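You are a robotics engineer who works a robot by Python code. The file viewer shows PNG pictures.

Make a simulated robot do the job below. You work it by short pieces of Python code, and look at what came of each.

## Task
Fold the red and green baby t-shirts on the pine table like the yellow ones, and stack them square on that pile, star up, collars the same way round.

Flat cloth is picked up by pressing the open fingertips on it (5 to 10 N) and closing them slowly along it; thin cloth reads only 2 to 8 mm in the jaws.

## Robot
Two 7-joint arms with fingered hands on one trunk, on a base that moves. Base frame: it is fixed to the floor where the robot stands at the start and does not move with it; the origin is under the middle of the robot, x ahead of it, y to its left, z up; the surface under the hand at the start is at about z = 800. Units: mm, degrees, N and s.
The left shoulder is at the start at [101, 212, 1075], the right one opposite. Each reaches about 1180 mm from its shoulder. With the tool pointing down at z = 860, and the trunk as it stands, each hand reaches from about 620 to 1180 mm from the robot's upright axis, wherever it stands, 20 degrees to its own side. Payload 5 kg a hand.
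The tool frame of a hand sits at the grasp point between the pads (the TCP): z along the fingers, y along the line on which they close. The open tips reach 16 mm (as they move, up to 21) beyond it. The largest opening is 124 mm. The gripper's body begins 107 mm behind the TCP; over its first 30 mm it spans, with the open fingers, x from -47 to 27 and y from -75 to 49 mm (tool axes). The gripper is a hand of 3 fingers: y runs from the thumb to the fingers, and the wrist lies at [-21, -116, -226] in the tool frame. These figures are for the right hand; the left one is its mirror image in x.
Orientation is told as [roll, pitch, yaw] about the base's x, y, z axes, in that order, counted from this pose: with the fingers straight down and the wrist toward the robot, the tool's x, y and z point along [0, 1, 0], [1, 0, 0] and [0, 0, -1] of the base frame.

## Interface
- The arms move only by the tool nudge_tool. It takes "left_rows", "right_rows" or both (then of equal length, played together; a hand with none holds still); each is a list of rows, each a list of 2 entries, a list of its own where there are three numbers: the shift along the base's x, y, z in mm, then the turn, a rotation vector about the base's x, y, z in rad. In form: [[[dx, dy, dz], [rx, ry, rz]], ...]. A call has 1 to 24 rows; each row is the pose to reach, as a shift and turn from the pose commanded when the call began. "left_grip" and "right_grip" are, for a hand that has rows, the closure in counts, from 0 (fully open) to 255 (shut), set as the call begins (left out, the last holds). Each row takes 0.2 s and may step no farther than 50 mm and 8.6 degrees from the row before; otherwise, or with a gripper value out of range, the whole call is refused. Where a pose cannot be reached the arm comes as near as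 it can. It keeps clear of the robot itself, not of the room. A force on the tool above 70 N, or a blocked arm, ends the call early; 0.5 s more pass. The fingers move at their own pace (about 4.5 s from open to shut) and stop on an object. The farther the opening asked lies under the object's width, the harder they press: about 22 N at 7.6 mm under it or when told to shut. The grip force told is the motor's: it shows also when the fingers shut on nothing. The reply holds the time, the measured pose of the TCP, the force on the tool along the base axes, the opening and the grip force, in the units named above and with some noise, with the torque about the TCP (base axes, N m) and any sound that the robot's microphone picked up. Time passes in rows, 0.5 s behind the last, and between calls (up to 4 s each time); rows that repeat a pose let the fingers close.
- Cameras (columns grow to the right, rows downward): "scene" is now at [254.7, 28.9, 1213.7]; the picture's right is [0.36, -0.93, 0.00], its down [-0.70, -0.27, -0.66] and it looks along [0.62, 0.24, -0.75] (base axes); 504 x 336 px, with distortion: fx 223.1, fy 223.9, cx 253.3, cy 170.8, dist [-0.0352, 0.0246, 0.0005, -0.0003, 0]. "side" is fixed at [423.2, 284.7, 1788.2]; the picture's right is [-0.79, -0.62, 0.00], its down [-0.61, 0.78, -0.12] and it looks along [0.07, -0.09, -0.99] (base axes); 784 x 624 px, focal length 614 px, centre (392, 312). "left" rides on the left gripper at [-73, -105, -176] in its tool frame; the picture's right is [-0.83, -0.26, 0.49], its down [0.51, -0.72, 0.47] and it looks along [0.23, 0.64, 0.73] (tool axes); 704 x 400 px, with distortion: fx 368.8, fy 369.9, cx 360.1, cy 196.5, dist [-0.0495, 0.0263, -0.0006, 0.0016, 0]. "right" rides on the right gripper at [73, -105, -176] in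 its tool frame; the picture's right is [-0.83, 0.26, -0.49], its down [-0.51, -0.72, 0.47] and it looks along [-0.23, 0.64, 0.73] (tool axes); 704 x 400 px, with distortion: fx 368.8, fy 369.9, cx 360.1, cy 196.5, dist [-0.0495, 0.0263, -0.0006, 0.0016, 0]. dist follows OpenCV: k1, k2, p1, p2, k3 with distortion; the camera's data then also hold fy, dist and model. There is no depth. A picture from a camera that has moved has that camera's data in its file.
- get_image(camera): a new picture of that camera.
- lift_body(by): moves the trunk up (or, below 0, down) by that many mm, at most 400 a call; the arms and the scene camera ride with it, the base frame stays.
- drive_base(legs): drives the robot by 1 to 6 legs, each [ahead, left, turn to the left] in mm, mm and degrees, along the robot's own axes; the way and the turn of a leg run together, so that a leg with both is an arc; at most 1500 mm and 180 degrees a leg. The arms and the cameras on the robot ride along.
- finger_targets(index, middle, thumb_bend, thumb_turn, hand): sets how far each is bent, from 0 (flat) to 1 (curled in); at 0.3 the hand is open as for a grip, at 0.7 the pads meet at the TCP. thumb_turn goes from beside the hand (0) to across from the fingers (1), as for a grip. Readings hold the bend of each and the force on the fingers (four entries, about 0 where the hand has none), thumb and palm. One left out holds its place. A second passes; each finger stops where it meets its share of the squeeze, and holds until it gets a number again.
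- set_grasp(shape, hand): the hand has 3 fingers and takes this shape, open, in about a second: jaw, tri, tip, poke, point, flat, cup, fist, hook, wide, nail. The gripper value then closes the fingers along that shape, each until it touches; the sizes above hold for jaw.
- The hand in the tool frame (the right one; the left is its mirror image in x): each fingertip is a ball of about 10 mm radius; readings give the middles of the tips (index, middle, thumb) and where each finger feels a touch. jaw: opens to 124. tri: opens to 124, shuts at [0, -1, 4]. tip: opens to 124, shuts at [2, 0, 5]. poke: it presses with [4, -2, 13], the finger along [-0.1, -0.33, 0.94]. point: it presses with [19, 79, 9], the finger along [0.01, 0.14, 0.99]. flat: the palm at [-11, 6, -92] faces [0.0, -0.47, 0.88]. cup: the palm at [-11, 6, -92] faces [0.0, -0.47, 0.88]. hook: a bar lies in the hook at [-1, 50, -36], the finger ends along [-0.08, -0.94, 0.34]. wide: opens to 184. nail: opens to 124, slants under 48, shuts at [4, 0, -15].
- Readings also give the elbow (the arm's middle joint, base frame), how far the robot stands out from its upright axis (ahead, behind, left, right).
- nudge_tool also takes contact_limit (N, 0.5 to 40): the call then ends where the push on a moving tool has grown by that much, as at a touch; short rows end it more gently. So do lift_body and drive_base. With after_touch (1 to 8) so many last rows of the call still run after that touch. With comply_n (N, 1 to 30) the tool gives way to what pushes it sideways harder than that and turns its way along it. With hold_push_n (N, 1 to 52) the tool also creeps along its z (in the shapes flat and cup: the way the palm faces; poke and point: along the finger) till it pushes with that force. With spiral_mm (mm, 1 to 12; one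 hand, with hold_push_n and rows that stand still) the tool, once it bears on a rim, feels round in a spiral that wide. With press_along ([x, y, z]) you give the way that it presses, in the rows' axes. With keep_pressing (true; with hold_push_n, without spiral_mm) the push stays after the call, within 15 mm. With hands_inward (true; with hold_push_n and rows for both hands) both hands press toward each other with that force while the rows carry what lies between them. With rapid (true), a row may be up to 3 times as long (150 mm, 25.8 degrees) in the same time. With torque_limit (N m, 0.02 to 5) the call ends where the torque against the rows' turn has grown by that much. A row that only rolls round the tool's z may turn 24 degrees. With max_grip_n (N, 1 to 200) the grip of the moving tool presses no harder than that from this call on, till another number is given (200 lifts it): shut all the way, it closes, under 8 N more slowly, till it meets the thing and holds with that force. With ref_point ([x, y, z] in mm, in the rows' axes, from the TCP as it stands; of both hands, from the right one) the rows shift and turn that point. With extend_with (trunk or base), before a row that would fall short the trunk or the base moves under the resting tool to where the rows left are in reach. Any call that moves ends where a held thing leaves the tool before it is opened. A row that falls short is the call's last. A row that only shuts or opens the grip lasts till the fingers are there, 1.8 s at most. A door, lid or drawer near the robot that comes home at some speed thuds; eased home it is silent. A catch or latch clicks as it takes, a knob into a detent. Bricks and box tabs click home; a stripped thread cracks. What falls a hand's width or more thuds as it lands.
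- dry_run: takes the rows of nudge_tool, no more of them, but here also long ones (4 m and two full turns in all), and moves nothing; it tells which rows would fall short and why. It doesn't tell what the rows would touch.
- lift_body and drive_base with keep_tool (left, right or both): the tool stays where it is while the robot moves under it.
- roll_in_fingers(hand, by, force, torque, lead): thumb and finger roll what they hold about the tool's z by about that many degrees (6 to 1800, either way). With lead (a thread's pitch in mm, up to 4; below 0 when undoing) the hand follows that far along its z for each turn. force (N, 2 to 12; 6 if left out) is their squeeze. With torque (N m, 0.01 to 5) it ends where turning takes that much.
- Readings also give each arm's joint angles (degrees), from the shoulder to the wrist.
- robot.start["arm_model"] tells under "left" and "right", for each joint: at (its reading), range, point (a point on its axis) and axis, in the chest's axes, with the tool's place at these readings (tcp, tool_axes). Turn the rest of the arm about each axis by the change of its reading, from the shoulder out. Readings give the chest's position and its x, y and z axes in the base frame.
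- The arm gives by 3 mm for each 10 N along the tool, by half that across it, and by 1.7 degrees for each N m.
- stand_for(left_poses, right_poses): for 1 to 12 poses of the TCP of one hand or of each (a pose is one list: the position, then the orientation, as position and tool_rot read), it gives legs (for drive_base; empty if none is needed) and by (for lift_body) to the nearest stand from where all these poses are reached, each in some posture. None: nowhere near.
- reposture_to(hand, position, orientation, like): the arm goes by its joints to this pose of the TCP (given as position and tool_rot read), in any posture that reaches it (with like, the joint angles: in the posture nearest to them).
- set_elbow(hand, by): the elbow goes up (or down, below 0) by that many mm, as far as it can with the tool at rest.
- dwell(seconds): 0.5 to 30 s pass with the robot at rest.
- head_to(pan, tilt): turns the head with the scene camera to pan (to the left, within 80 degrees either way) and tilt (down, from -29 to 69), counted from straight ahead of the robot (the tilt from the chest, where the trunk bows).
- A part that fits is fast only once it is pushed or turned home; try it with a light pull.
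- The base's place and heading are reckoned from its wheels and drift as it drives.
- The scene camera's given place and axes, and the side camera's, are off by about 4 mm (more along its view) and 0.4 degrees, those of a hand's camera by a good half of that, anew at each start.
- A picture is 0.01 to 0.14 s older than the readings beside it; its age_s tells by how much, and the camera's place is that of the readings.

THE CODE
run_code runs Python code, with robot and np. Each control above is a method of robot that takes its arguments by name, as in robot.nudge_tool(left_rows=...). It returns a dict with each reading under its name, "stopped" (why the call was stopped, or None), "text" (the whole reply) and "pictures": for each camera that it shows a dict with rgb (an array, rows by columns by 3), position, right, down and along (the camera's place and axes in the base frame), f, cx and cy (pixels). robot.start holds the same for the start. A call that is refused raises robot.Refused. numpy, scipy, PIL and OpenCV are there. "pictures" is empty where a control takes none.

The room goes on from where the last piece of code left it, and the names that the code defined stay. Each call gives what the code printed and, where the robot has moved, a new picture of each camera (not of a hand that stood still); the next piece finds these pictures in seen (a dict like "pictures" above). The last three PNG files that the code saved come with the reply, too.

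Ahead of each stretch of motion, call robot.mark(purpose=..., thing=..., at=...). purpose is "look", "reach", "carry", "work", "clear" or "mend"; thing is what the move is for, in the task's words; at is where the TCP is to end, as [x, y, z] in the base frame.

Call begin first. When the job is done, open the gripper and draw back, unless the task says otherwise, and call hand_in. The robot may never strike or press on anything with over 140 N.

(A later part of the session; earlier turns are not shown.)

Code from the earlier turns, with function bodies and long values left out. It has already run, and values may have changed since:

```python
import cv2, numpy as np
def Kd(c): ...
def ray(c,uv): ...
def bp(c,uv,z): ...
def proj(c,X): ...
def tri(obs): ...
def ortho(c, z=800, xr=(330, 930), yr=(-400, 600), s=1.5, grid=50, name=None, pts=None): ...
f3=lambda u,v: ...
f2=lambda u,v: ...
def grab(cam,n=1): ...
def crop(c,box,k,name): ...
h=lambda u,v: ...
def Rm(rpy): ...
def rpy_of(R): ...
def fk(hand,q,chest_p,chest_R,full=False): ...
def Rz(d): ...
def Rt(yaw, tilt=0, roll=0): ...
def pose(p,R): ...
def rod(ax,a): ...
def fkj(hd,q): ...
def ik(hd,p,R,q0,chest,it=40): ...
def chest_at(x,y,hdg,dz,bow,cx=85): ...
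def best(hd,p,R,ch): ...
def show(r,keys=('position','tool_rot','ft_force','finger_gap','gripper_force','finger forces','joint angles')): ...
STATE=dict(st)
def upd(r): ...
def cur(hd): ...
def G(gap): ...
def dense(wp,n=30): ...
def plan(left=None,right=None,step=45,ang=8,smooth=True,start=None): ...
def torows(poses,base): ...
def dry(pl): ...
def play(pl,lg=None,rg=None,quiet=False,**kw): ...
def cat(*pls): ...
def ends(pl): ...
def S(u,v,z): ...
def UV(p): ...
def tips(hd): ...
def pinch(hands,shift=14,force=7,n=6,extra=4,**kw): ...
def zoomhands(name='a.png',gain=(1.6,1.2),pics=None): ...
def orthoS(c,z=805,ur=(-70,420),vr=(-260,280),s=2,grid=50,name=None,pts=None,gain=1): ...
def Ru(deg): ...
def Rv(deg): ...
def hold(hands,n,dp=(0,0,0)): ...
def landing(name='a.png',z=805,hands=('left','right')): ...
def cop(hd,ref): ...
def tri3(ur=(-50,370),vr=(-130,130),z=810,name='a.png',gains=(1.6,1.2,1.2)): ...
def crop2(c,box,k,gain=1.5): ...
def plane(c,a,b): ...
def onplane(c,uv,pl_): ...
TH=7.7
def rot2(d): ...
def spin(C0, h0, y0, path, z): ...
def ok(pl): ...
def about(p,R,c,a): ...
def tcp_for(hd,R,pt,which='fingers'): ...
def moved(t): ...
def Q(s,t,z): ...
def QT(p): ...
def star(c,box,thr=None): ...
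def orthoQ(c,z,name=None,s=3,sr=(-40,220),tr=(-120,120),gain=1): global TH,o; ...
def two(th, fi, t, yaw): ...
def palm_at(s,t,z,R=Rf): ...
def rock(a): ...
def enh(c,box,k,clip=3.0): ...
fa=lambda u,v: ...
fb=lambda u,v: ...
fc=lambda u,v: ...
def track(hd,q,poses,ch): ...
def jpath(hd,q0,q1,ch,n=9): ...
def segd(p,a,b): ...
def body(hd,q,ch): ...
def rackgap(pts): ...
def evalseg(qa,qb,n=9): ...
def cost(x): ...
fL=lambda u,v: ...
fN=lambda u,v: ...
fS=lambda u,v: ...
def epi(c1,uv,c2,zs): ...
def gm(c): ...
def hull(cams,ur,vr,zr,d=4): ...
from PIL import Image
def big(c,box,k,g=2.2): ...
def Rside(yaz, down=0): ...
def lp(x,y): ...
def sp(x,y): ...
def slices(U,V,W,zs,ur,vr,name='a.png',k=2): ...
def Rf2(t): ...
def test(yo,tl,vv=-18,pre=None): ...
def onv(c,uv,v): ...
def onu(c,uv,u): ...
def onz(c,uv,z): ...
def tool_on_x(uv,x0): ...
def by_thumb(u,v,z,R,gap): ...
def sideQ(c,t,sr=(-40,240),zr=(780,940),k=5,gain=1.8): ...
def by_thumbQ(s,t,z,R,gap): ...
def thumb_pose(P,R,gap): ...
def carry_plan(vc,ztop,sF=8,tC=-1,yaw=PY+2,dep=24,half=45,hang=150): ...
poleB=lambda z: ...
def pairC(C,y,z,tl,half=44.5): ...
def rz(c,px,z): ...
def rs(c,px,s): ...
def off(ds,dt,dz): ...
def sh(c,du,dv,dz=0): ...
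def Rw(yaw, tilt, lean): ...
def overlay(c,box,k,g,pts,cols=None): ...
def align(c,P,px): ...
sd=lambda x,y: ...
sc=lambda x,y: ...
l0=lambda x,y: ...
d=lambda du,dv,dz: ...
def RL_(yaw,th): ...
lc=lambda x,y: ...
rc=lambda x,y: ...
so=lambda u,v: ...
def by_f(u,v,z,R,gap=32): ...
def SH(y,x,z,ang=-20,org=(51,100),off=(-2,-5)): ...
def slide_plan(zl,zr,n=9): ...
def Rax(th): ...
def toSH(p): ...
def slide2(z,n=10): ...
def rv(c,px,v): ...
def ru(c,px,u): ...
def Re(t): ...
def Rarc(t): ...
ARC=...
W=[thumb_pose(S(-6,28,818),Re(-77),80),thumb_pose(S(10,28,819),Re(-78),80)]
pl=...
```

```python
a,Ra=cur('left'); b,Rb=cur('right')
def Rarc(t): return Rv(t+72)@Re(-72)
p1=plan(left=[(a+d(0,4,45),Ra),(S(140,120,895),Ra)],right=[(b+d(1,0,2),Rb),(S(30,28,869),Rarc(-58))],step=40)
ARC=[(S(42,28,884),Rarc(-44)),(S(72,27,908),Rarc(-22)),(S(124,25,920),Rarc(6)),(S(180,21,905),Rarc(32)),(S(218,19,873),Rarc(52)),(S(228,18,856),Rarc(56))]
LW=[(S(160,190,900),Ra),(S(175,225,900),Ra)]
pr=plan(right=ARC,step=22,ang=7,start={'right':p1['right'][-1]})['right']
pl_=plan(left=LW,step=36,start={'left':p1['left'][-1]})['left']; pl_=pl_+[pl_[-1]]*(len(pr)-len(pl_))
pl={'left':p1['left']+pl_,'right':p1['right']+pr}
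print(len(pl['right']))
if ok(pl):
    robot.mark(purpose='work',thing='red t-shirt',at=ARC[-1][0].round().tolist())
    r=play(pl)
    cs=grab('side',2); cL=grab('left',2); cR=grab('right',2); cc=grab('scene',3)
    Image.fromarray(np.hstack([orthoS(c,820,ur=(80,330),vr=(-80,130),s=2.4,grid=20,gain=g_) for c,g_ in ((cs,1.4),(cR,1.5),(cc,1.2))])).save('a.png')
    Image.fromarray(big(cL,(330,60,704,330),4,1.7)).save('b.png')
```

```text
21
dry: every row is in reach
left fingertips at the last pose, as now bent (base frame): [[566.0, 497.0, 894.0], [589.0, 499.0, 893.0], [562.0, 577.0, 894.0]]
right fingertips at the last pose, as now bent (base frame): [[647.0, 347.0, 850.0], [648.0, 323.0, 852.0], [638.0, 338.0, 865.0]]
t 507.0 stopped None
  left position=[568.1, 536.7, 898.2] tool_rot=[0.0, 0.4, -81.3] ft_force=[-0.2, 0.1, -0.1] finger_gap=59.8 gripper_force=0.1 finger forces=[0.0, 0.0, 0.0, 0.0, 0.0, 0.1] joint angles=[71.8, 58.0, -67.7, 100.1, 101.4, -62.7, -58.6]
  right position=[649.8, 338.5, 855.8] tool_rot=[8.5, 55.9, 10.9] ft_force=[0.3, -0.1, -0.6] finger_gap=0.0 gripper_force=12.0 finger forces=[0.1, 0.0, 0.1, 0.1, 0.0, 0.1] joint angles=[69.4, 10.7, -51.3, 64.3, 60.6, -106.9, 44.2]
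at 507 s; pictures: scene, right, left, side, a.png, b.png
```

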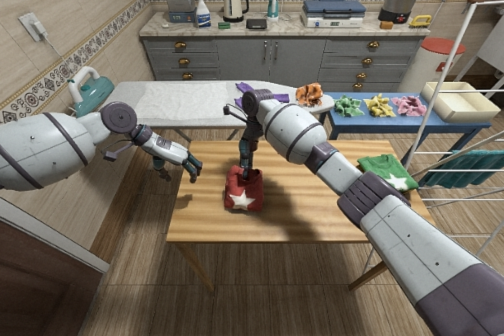

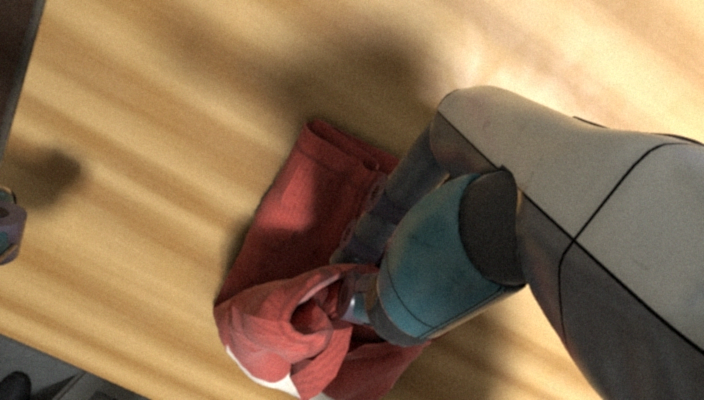

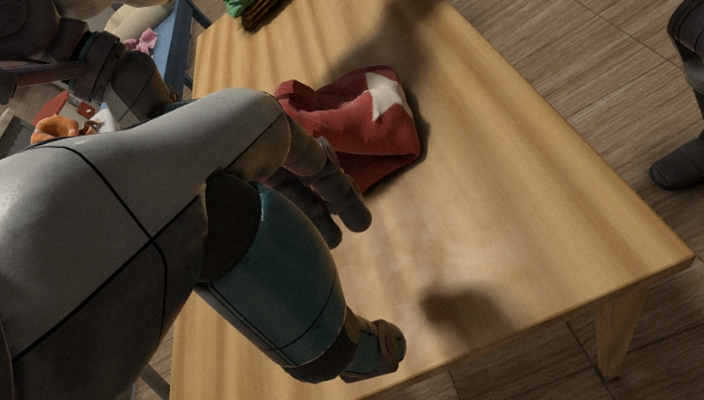

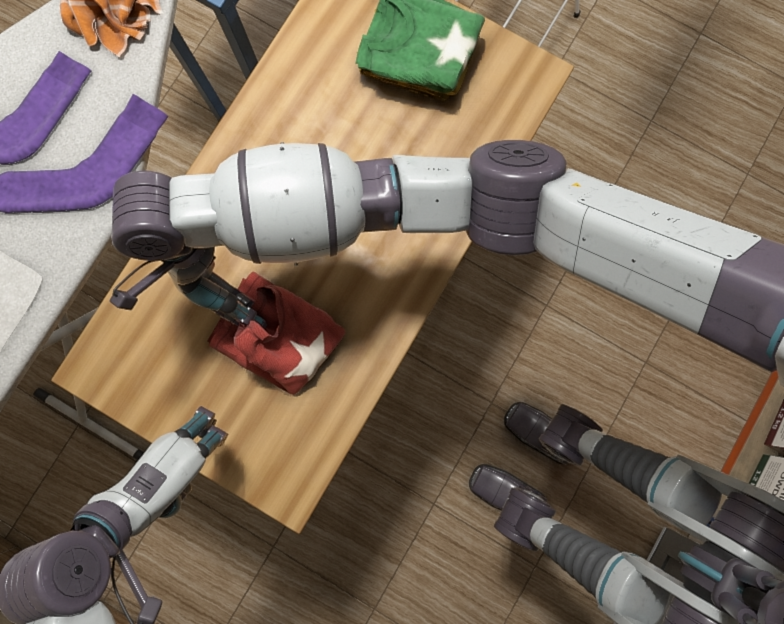

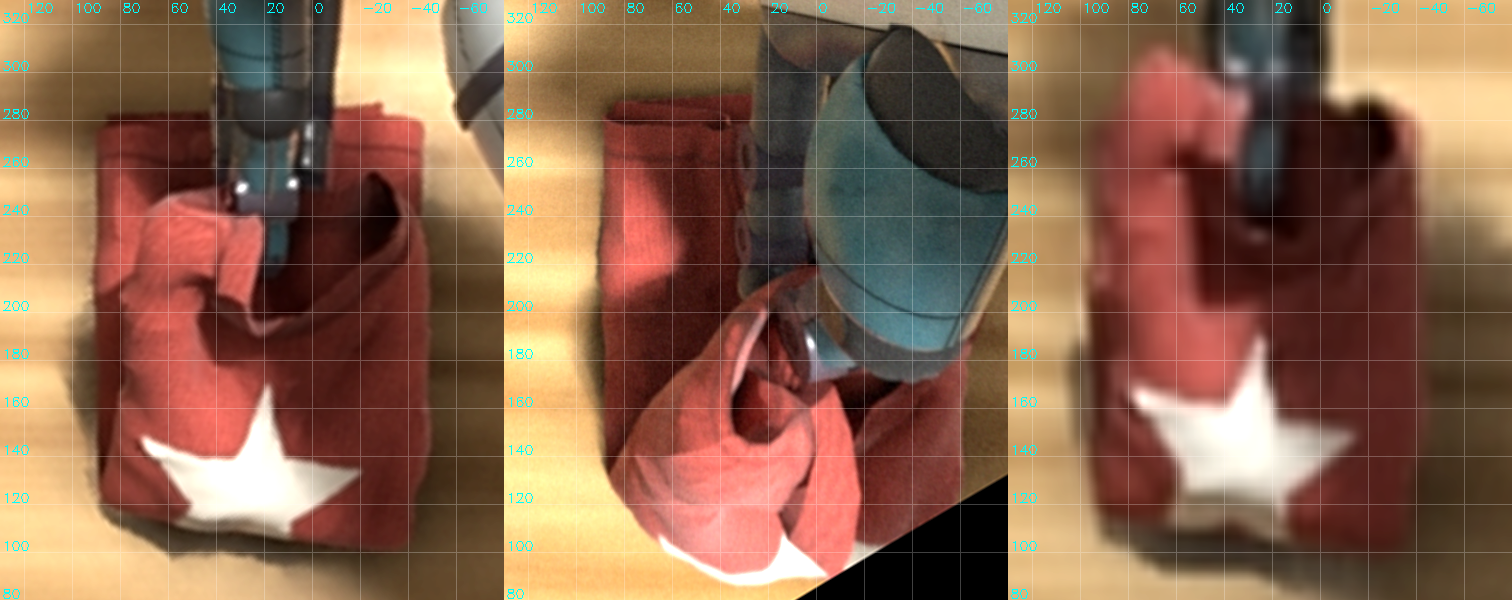

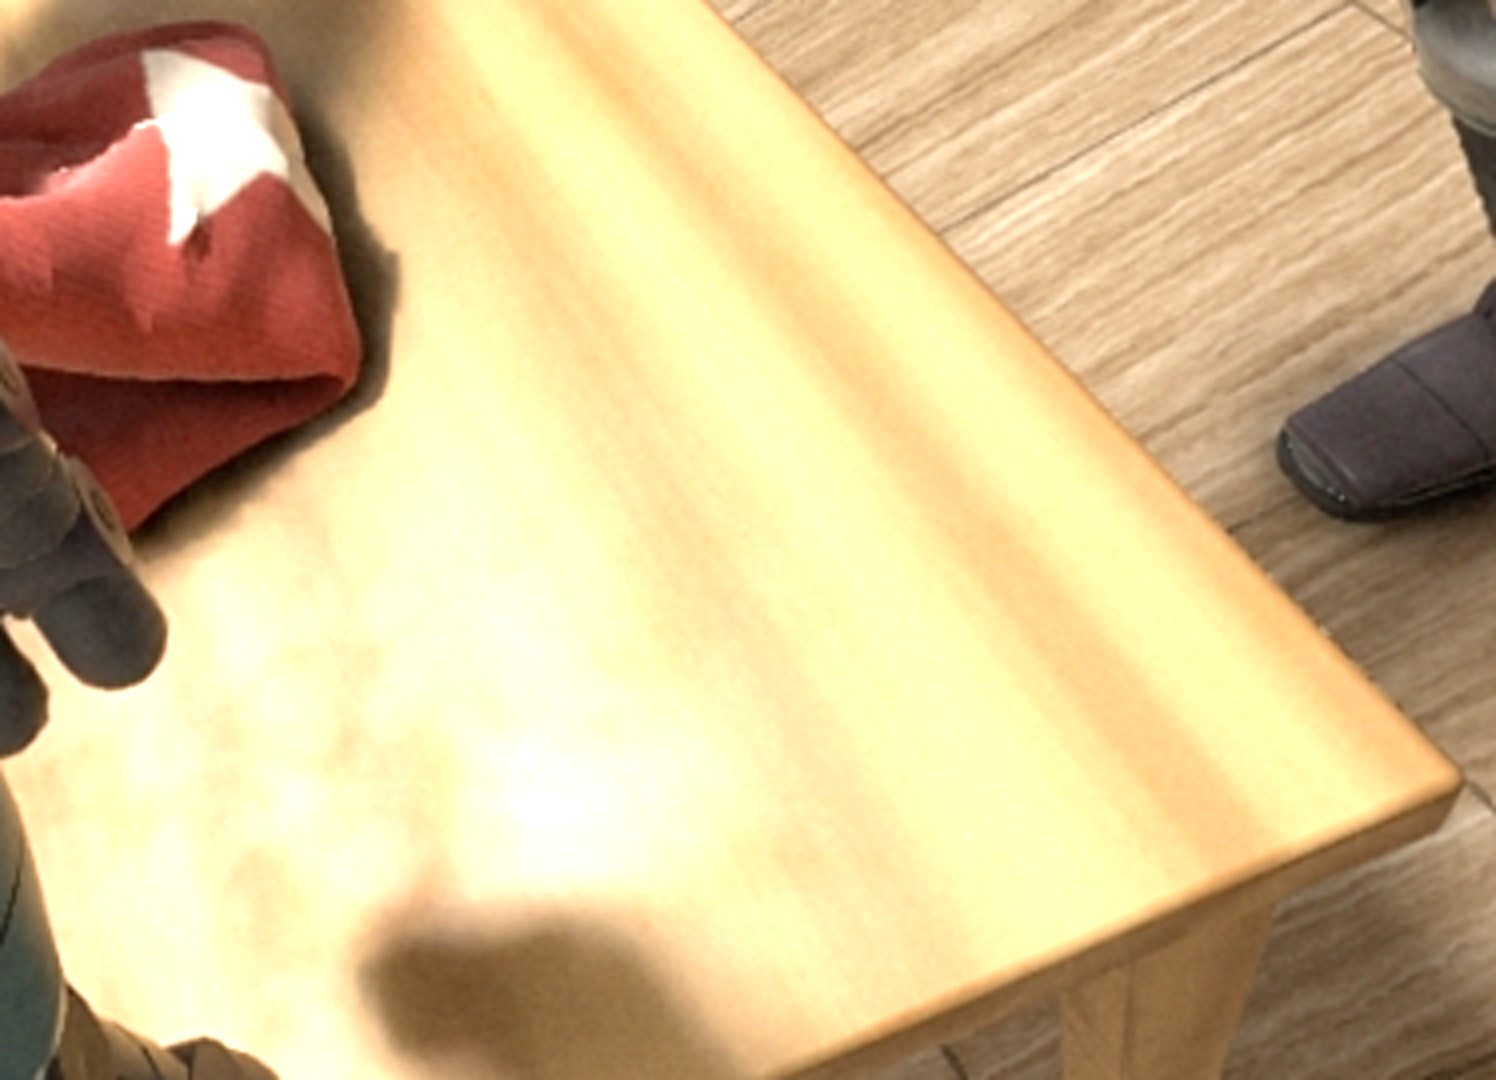

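```python
b,Rb=cur('right')
pl=plan(right=[(S(251,19,853),Rb)],step=8)
if ok(pl):
    r=play(pl,quiet=True); b,_=cur('right')
    p1={'right':[(b+d(0.8*i,0,2*i),Rb) for i in range(1,6)]}
    p2=plan(right=[(b+d(25,0,13),Rb),(b+d(55,-3,24),Rb),(b+d(75,-40,60),Rarc(44))],step=16,start=ends(p1))
    pl=cat(p1,p2)
    if ok(pl):
        robot.mark(purpose='clear',thing='red t-shirt',at=pl['right'][-1][0].round().tolist())
        r=play(pl,rg=G(28))
        cs=grab('side',3); cL=grab('left',2); cR=grab('right',2); cc=grab('scene',3)
        Image.fromarray(np.hstack([orthoS(c,822,ur=(80,330),vr=(-80,130),s=3.5,grid=20,gain=g_) for c,g_ in ((cs,1.4),(cc,1.2))])).save('a.png')
```

```text
dry: every row is in reach
right fingertips at the last pose, as now bent (base frame): [[670.0, 352.0, 847.0], [669.0, 329.0, 848.0], [661.0, 342.0, 862.0]]
dry: every row is in reach
right fingertips at the last pose, as now bent (base frame): [[751.0, 323.0, 907.0], [750.0, 299.0, 907.0], [739.0, 312.0, 920.0]]
t 511.2 stopped None
  left position=[567.9, 536.6, 898.1] tool_rot=[0.0, 0.4, -81.3] ft_force=[-0.3, 0.2, -0.4] finger_gap=59.8 gripper_force=0.0 finger forces=[0.0, 0.1, 0.0, 0.1, 0.1, 0.0] joint angles=[71.8, 58.0, -67.7, 100.1, 101.4, -62.7, -58.6]
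  right position=[751.4, 313.3, 913.1] tool_rot=[7.3, 43.6, 9.9] ft_force=[0.4, -0.1, -0.3] finger_gap=27.4 gripper_force=0.0 finger forces=[0.0, 0.0, 0.0, 0.0, 0.1, 0.1] joint angles=[82.1, 15.0, -62.8, 59.6, 67.5, -95.4, 40.8]
at 511 s; pictures: scene, right, side, a.png
```

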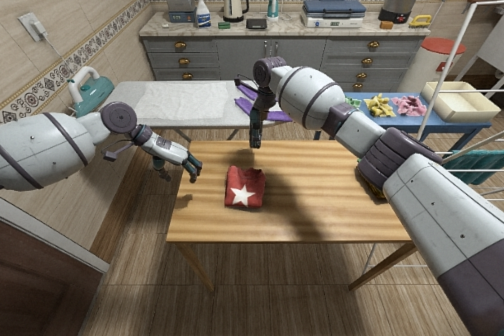

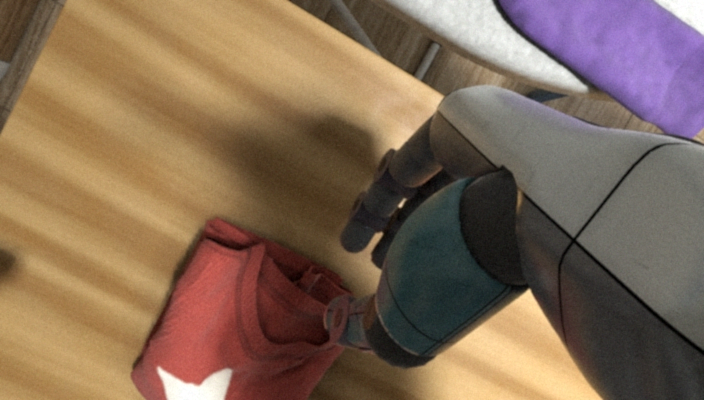

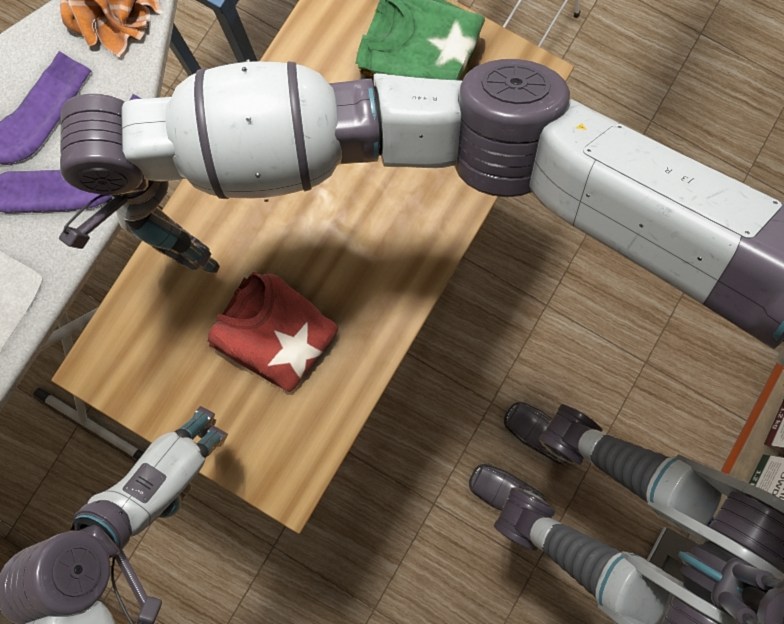

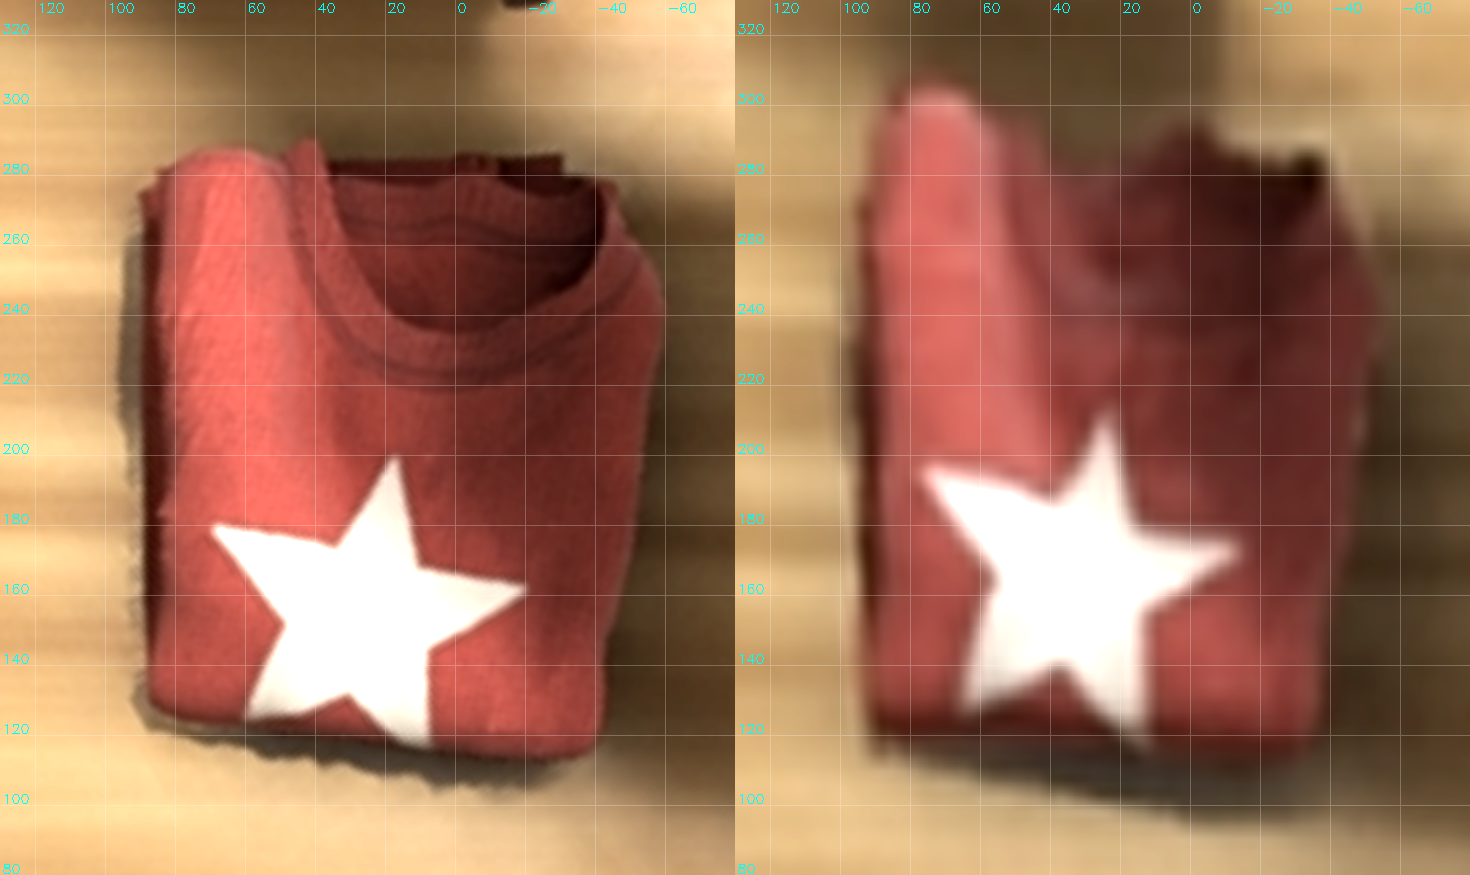

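```python
cL=grab('left',4); cR=grab('right',4)
Image.fromarray(big(cL,(240,40,450,230),6,1.8)).save('a.png'); Image.fromarray(big(cR,(110,195,370,400),5,1.6)).save('b.png')
```

```text
at 511 s; pictures: a.png, b.png
```

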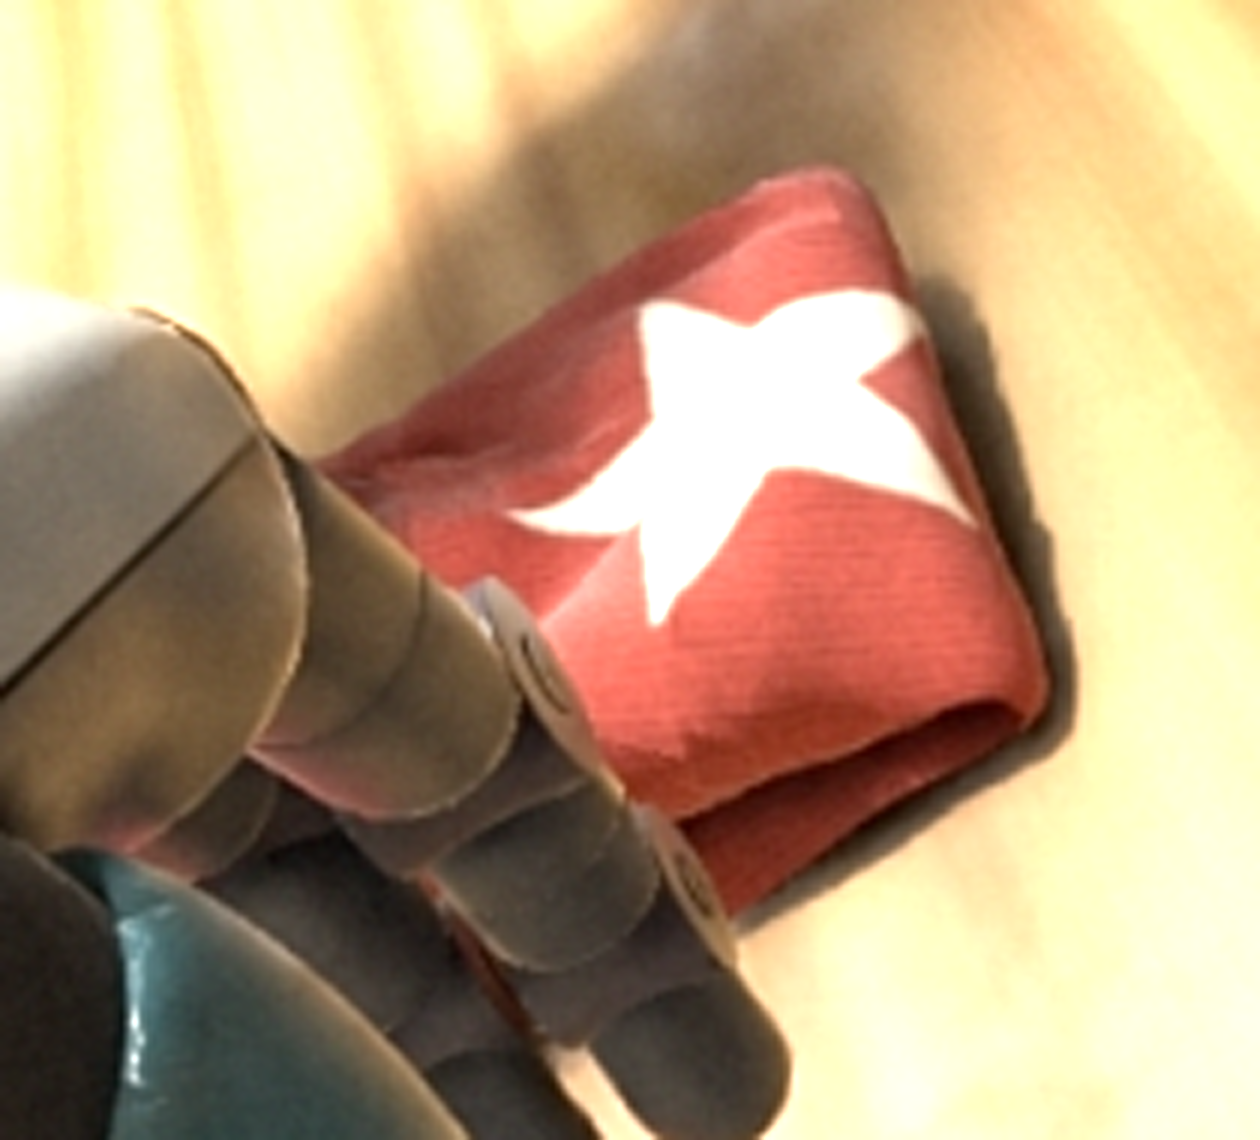

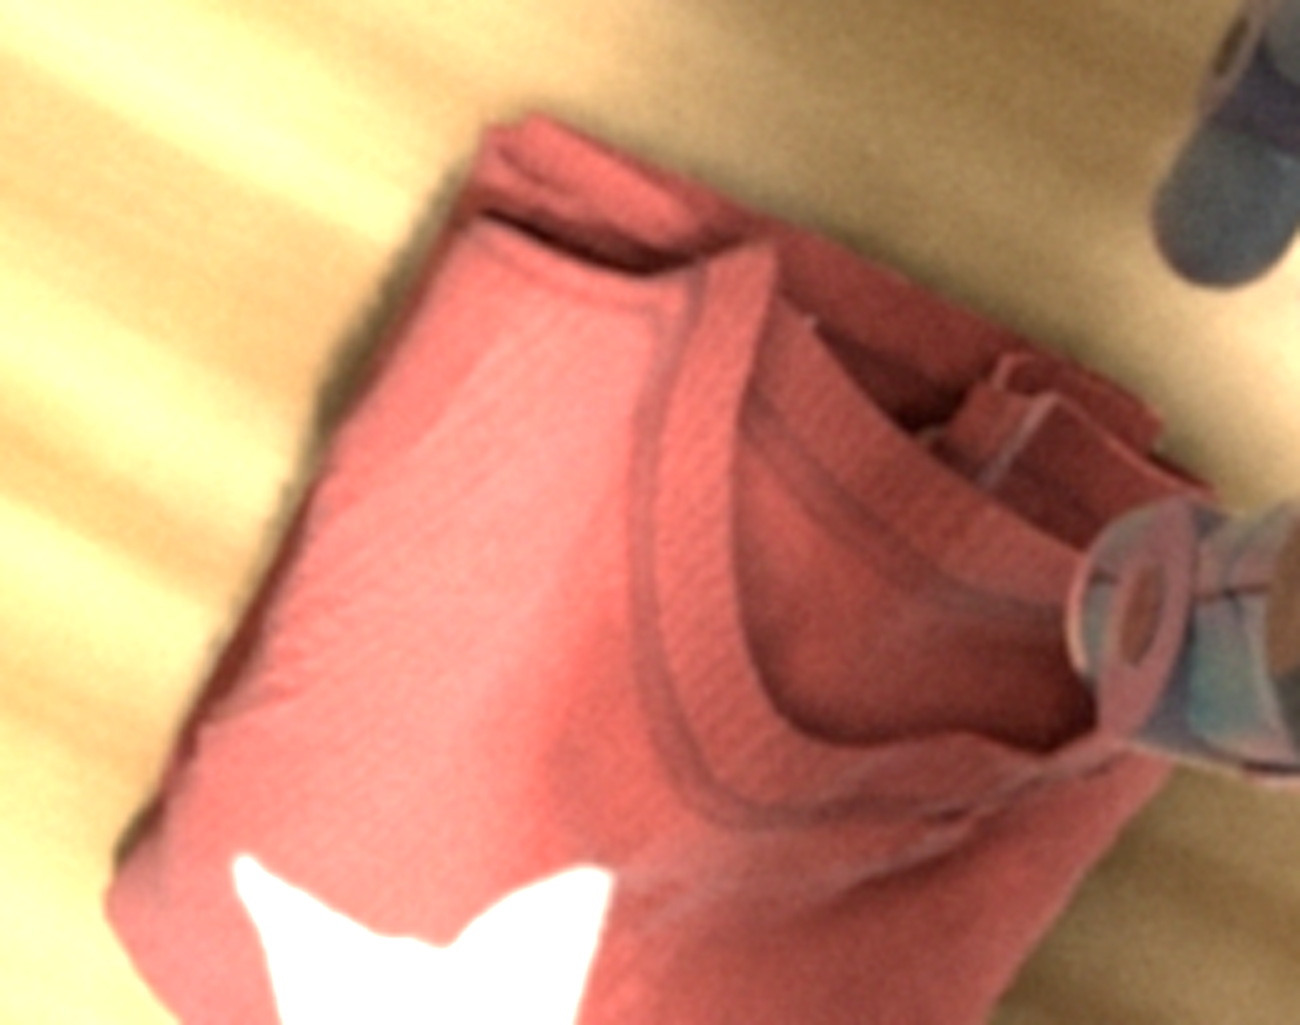

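```python
Rl=Rt(TH-90,0); RRf=Rt(TH+6,-77)
a,Ra=cur('left')
WL=[(S(205,150,905),Rl),(S(228,70,900),Rl),(S(234,25,885),Rl),(S(234,18,858),Rl),(S(234,18,826),Rl)]
WR=[(S(290,-120,930),Rt(TH+10,22)),(S(180,-160,920),Rt(TH+18,-2)),(S(70,-135,900),Rt(TH+20,-22)),(S(-25,-70,862),Rt(TH+10,-46)),thumb_pose(S(-24,0,768),RRf,82)]
pl=plan(left=WL,right=WR,step=40,ang=8)
for (p,R),(q,Rq) in zip(pl['left'],pl['right']):
    T=q+Rq@np.array([0,-51,3.4]); print(UV(p).round(0),round(p[2]),'|',UV(q).round(0),round(q[2]),'thumb',UV(T).round(0),round(T[2]))
print(ok(pl))
```

```text
[183. 202.] 900 | [315. -51.] 918 thumb [272. -54.] 946
[193. 179.] 902 | [304. -81.] 923 thumb [259. -86.] 946
[202. 157.] 904 | [ 291. -109.] 928 thumb [ 244. -117.] 945
[210. 133.] 904 | [ 266. -128.] 928 thumb [ 217. -138.] 939
[217. 109.] 902 | [ 233. -141.] 925 thumb [ 184. -153.] 930
[224.  85.] 901 | [ 200. -152.] 922 thumb [ 151. -167.] 920
[229.  64.] 898 | [ 164. -155.] 917 thumb [ 116. -171.] 909
[231.  48.] 893 | [ 127. -148.] 910 thumb [  81. -164.] 897
[233.  34.] 888 | [  90. -139.] 903 thumb [  46. -155.] 884
[234.  25.] 881 | [  58. -126.] 895 thumb [  15. -140.] 870
[234.  22.] 873 | [  29. -107.] 884 thumb [ -10. -119.] 854
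[234.  20.] 865 | [  2. -88.] 872 thumb [-35. -96.] 837
[234.  18.] 857 | [-19. -68.] 861 thumb [-51. -74.] 822
[234.  18.] 850 | [-22. -51.] 851 thumb [-49. -56.] 807
[234.  18.] 842 | [-20. -34.] 840 thumb [-41. -37.] 793
[234.  18.] 834 | [-18. -17.] 829 thumb [-33. -19.] 780
[234.  18.] 826 | [-16.   1.] 819 thumb [-24.   0.] 768
dry: every row is in reach
left fingertips at the last pose, as now bent (base frame): [[653.0, 299.0, 821.0], [677.0, 303.0, 821.0], [650.0, 380.0, 822.0]]
right fingertips at the last pose, as now bent (base frame): [[418.0, 301.0, 840.0], [424.0, 278.0, 841.0], [408.0, 290.0, 794.0]]
True
at 511 s; pictures: scene, side
```

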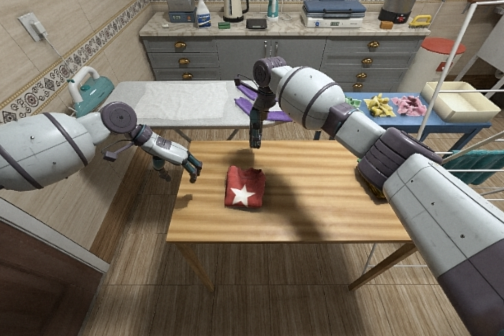

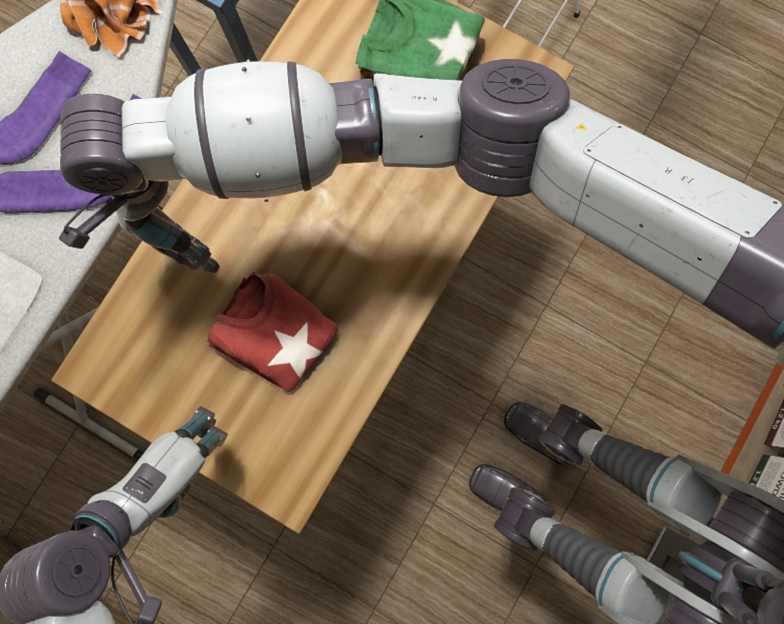

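```python
WL=[(S(195,150,905),Rl),(S(212,70,900),Rl),(S(218,25,885),Rl),(S(218,19,858),Rl),(S(218,19,826),Rl)]
pl=plan(left=WL,right=WR,step=40,ang=8)
if ok(pl):
    robot.mark(purpose='carry',thing='red t-shirt',at=S(62,43,820).round().tolist())
    r=play(pl,G(80),G(82))
    if not r['stopped']:
        a,Ra=cur('left'); n=12; out=[]
        for i in range(1,n+1):
            f=i/n; f=f*f*(3-2*f); out.append((a+d(-156,24,0)*f,Rz(2*f)@Rl))
        r=play(cat(hold(['left'],4),{'left':out}),hold_push_n=3.5)
        cs=grab('side',3); orthoS(cs,815,ur=(-120,220),vr=(-130,200),s=3,name='b.png',gain=1.3); zoomhands('a.png')
```

```text
dry: every row is in reach
left fingertips at the last pose, as now bent (base frame): [[637.0, 298.0, 821.0], [661.0, 302.0, 821.0], [634.0, 379.0, 822.0]]
right fingertips at the last pose, as now bent (base frame): [[418.0, 301.0, 840.0], [424.0, 278.0, 841.0], [408.0, 290.0, 794.0]]
t 515.3 stopped None
  left position=[639.4, 338.9, 826.4] tool_rot=[0.1, -0.2, -82.3] ft_force=[-0.2, 0.0, 0.0] finger_gap=79.7 gripper_force=0.1 finger forces=[0.0, 0.0, 0.0, 0.0, 0.0, 0.1] joint angles=[72.8, 35.8, -73.3, 89.4, 89.5, -57.6, -48.3]
  right position=[410.4, 290.0, 818.8] tool_rot=[-1.3, -76.9, 15.0] ft_force=[0.1, -0.6, -1.0] finger_gap=81.4 gripper_force=0.0 finger forces=[0.0, 0.0, 0.1, 0.1, 0.1, 0.0] joint angles=[19.0, 32.0, -73.9, 105.4, -109.4, -76.2, 113.2]
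t 519.1 stopped None
  left position=[482.7, 341.4, 821.2] tool_rot=[0.0, -0.4, -80.2] ft_force=[1.5, 0.3, 4.0] finger_gap=80.4 gripper_force=0.1 finger forces=[0.1, 0.0, 0.1, 0.0, 0.1, 0.0] joint angles=[64.4, 48.3, -74.3, 113.9, 76.6, -52.1, -32.1]
  right position=[410.5, 290.1, 818.7] tool_rot=[-1.4, -76.8, 15.2] ft_force=[0.0, -0.5, -1.0] finger_gap=81.4 gripper_force=0.1 finger forces=[0.1, 0.0, 0.0, 0.1, 0.0, 0.1] joint angles=[19.0, 32.1, -73.8, 105.5, -109.3, -76.1, 113.1]
at 519 s; pictures: scene, right, left, side, b.png, a.png
```

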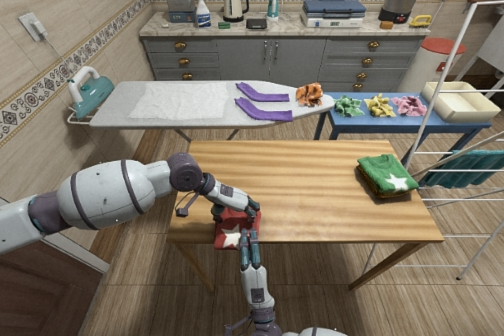

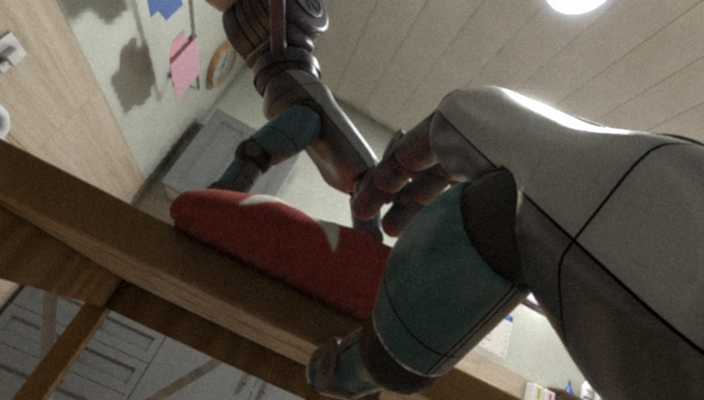

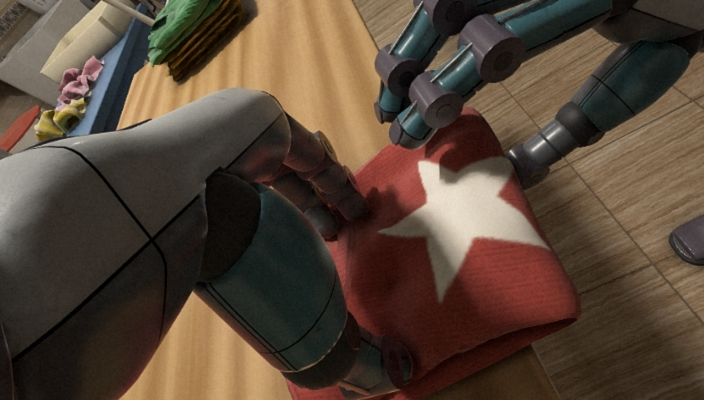

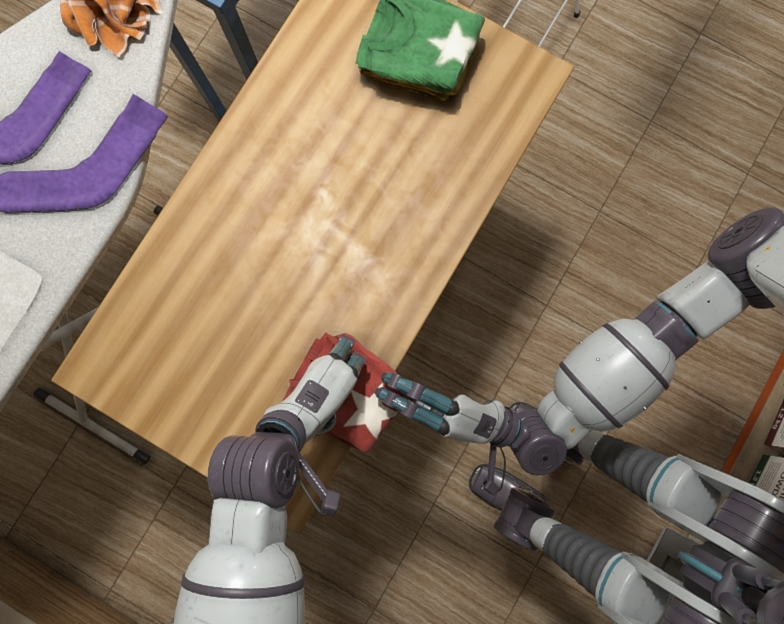

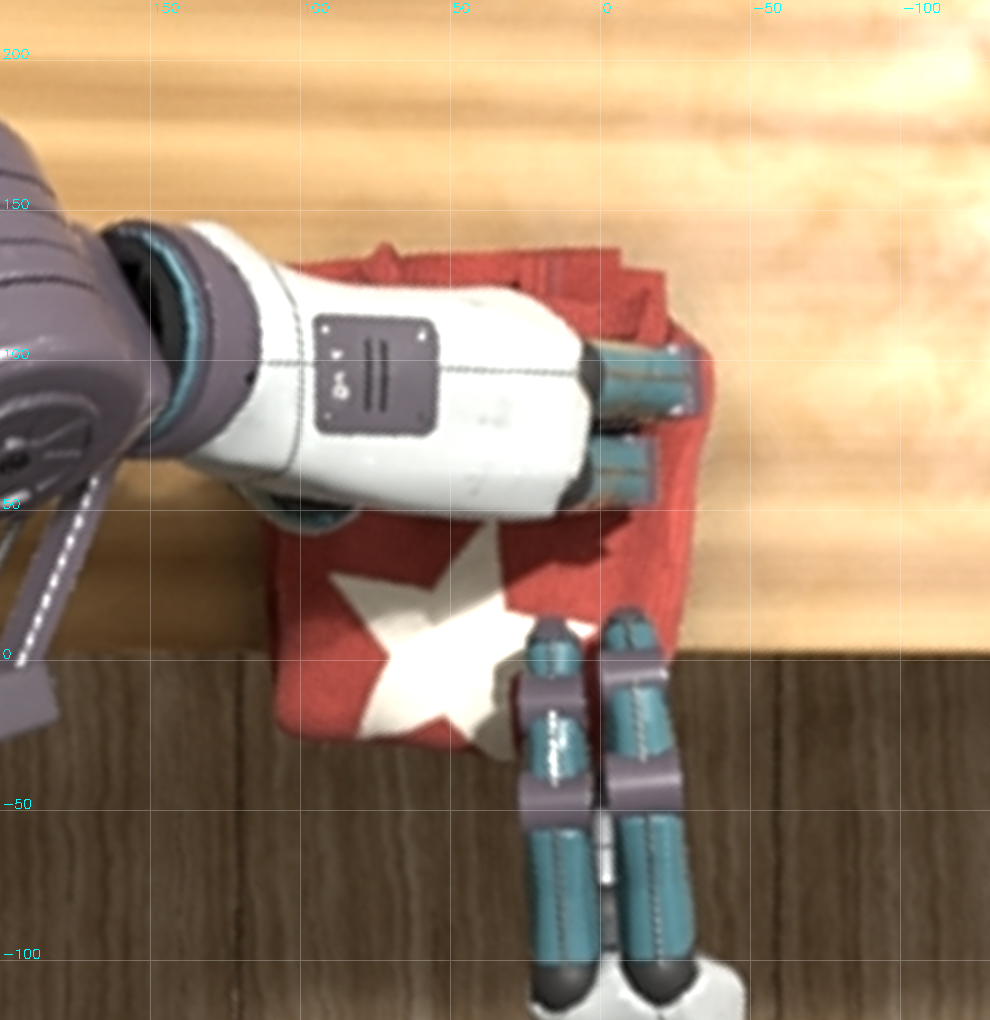

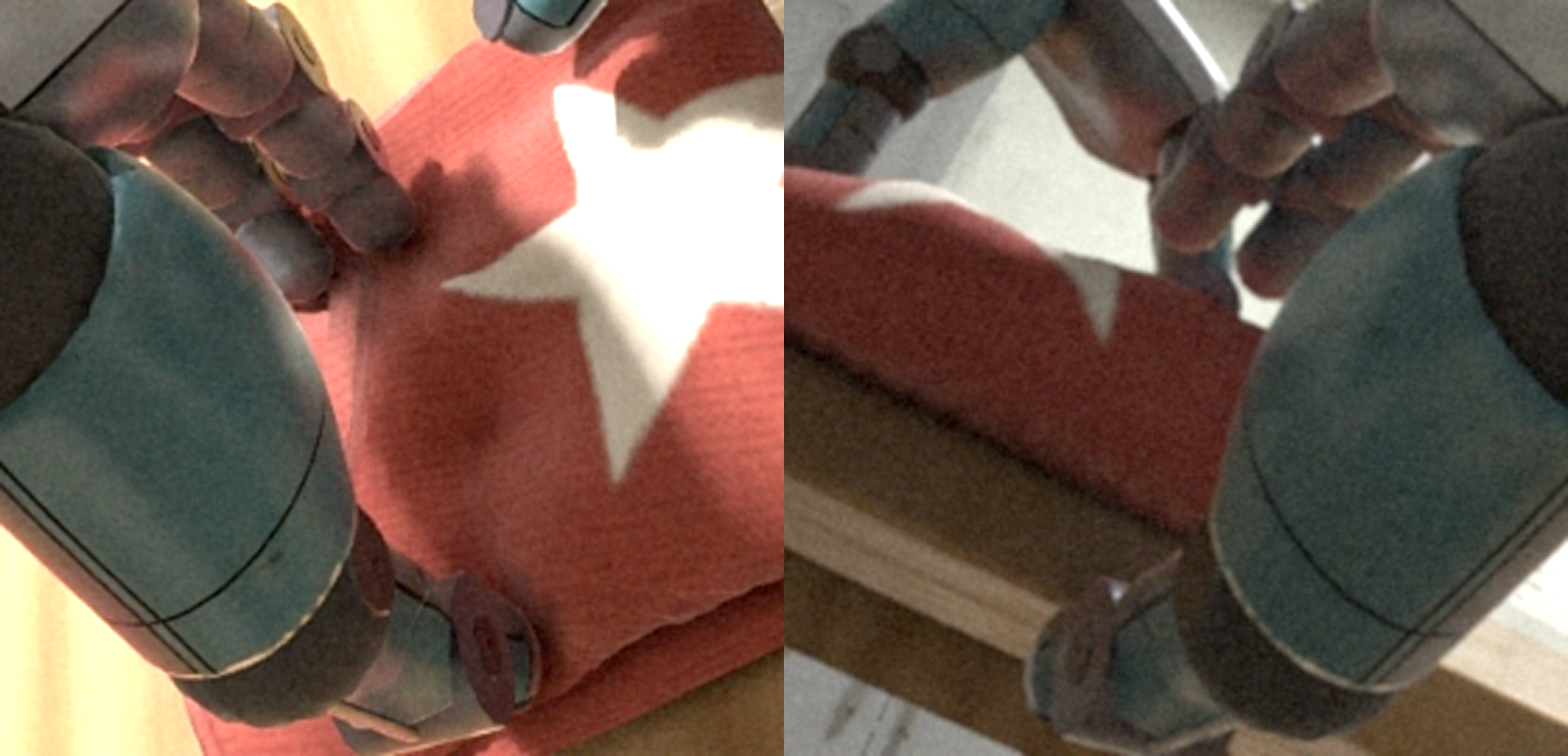

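```python
print(UV(tips('right')).round(1),tips('right')[:,2])
a,Ra=cur('left'); RLf=Rt(TH-45,-51)
r=play({'left':[(a+d(-9,0,0)*f,Ra) for f in (0.35,0.75,1)]},hold_push_n=3.5,quiet=True)
W=[(S(56,60,884),Rl),(S(0,146,862),Rt(TH-60,-36)),thumb_pose(S(-30,146,772),RLf,80),thumb_pose(S(-23,92,774),RLf,80)]
pl=plan(left=W)
Tr=tips('right')
for p,R in pl['left']:
    T=p+np.array(STATE['left_fingertips'])@R.T
    print(UV(T).round(0).tolist(),T[:,2].round(0),'to right index',round(np.linalg.norm(T[0]-Tr[0])))
if not r['stopped'] and ok(pl):
    robot.mark(purpose='reach',thing='red t-shirt',at=W[-1][0].round().tolist())
    r=play(pl)
    zoomhands('a.png'); cs=grab('side',3); orthoS(cs,815,ur=(-120,220),vr=(-130,200),s=3,name='b.png',gain=1.2)
```

```text
[[  0.2  12.4]
 [  3.1 -12.7]
 [-23.5   1. ]] [865.99920657 866.19205939 767.61533514]
[[47.0, 4.0], [72.0, 4.0], [54.0, 104.0]] [857. 856. 857.] to right index 48
[[42.0, 19.0], [68.0, 20.0], [48.0, 119.0]] [877. 876. 873.] to right index 44
[[39.0, 30.0], [65.0, 33.0], [37.0, 130.0]] [881. 881. 867.] to right index 45
[[35.0, 44.0], [60.0, 49.0], [25.0, 141.0]] [883. 883. 859.] to right index 49
[[29.0, 58.0], [54.0, 65.0], [13.0, 152.0]] [884. 884. 851.] to right index 57
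[[24.0, 74.0], [48.0, 82.0], [1.0, 162.0]] [885. 885. 843.] to right index 69
[[19.0, 88.0], [43.0, 99.0], [-9.0, 170.0]] [886. 886. 835.] to right index 81
[[15.0, 99.0], [37.0, 112.0], [-18.0, 173.0]] [884. 884. 825.] to right index 90
[[12.0, 100.0], [33.0, 114.0], [-24.0, 166.0]] [872. 872. 806.] to right index 89
[[10.0, 97.0], [30.0, 113.0], [-28.0, 154.0]] [859. 859. 786.] to right index 85
[[10.0, 82.0], [29.0, 99.0], [-28.0, 133.0]] [850. 849. 772.] to right index 72
[[15.0, 41.0], [34.0, 58.0], [-23.0, 92.0]] [851. 850. 774.] to right index 35
dry: every row is in reach
left fingertips at the last pose, as now bent (base frame): [[435.0, 333.0, 848.0], [451.0, 352.0, 849.0], [390.0, 379.0, 772.0]]
t 524.2 stopped None
  left position=[413.9, 361.7, 813.0] tool_rot=[0.3, -50.5, -37.7] ft_force=[-0.1, -0.4, 0.0] finger_gap=80.9 gripper_force=0.1 finger forces=[0.1, 0.1, 0.1, 0.0, 0.0, 0.1] joint angles=[-7.1, 37.2, -19.5, 119.8, 135.2, -13.7, -114.0]
  right position=[410.6, 290.2, 818.9] tool_rot=[-1.4, -76.8, 15.2] ft_force=[0.0, -0.6, -1.2] finger_gap=81.4 gripper_force=0.1 finger forces=[0.0, 0.0, 0.1, 0.0, 0.0, 0.1] joint angles=[19.0, 32.1, -73.8, 105.6, -109.3, -76.1, 113.1]
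at 524 s; pictures: scene, left, side, a.png, b.png
```

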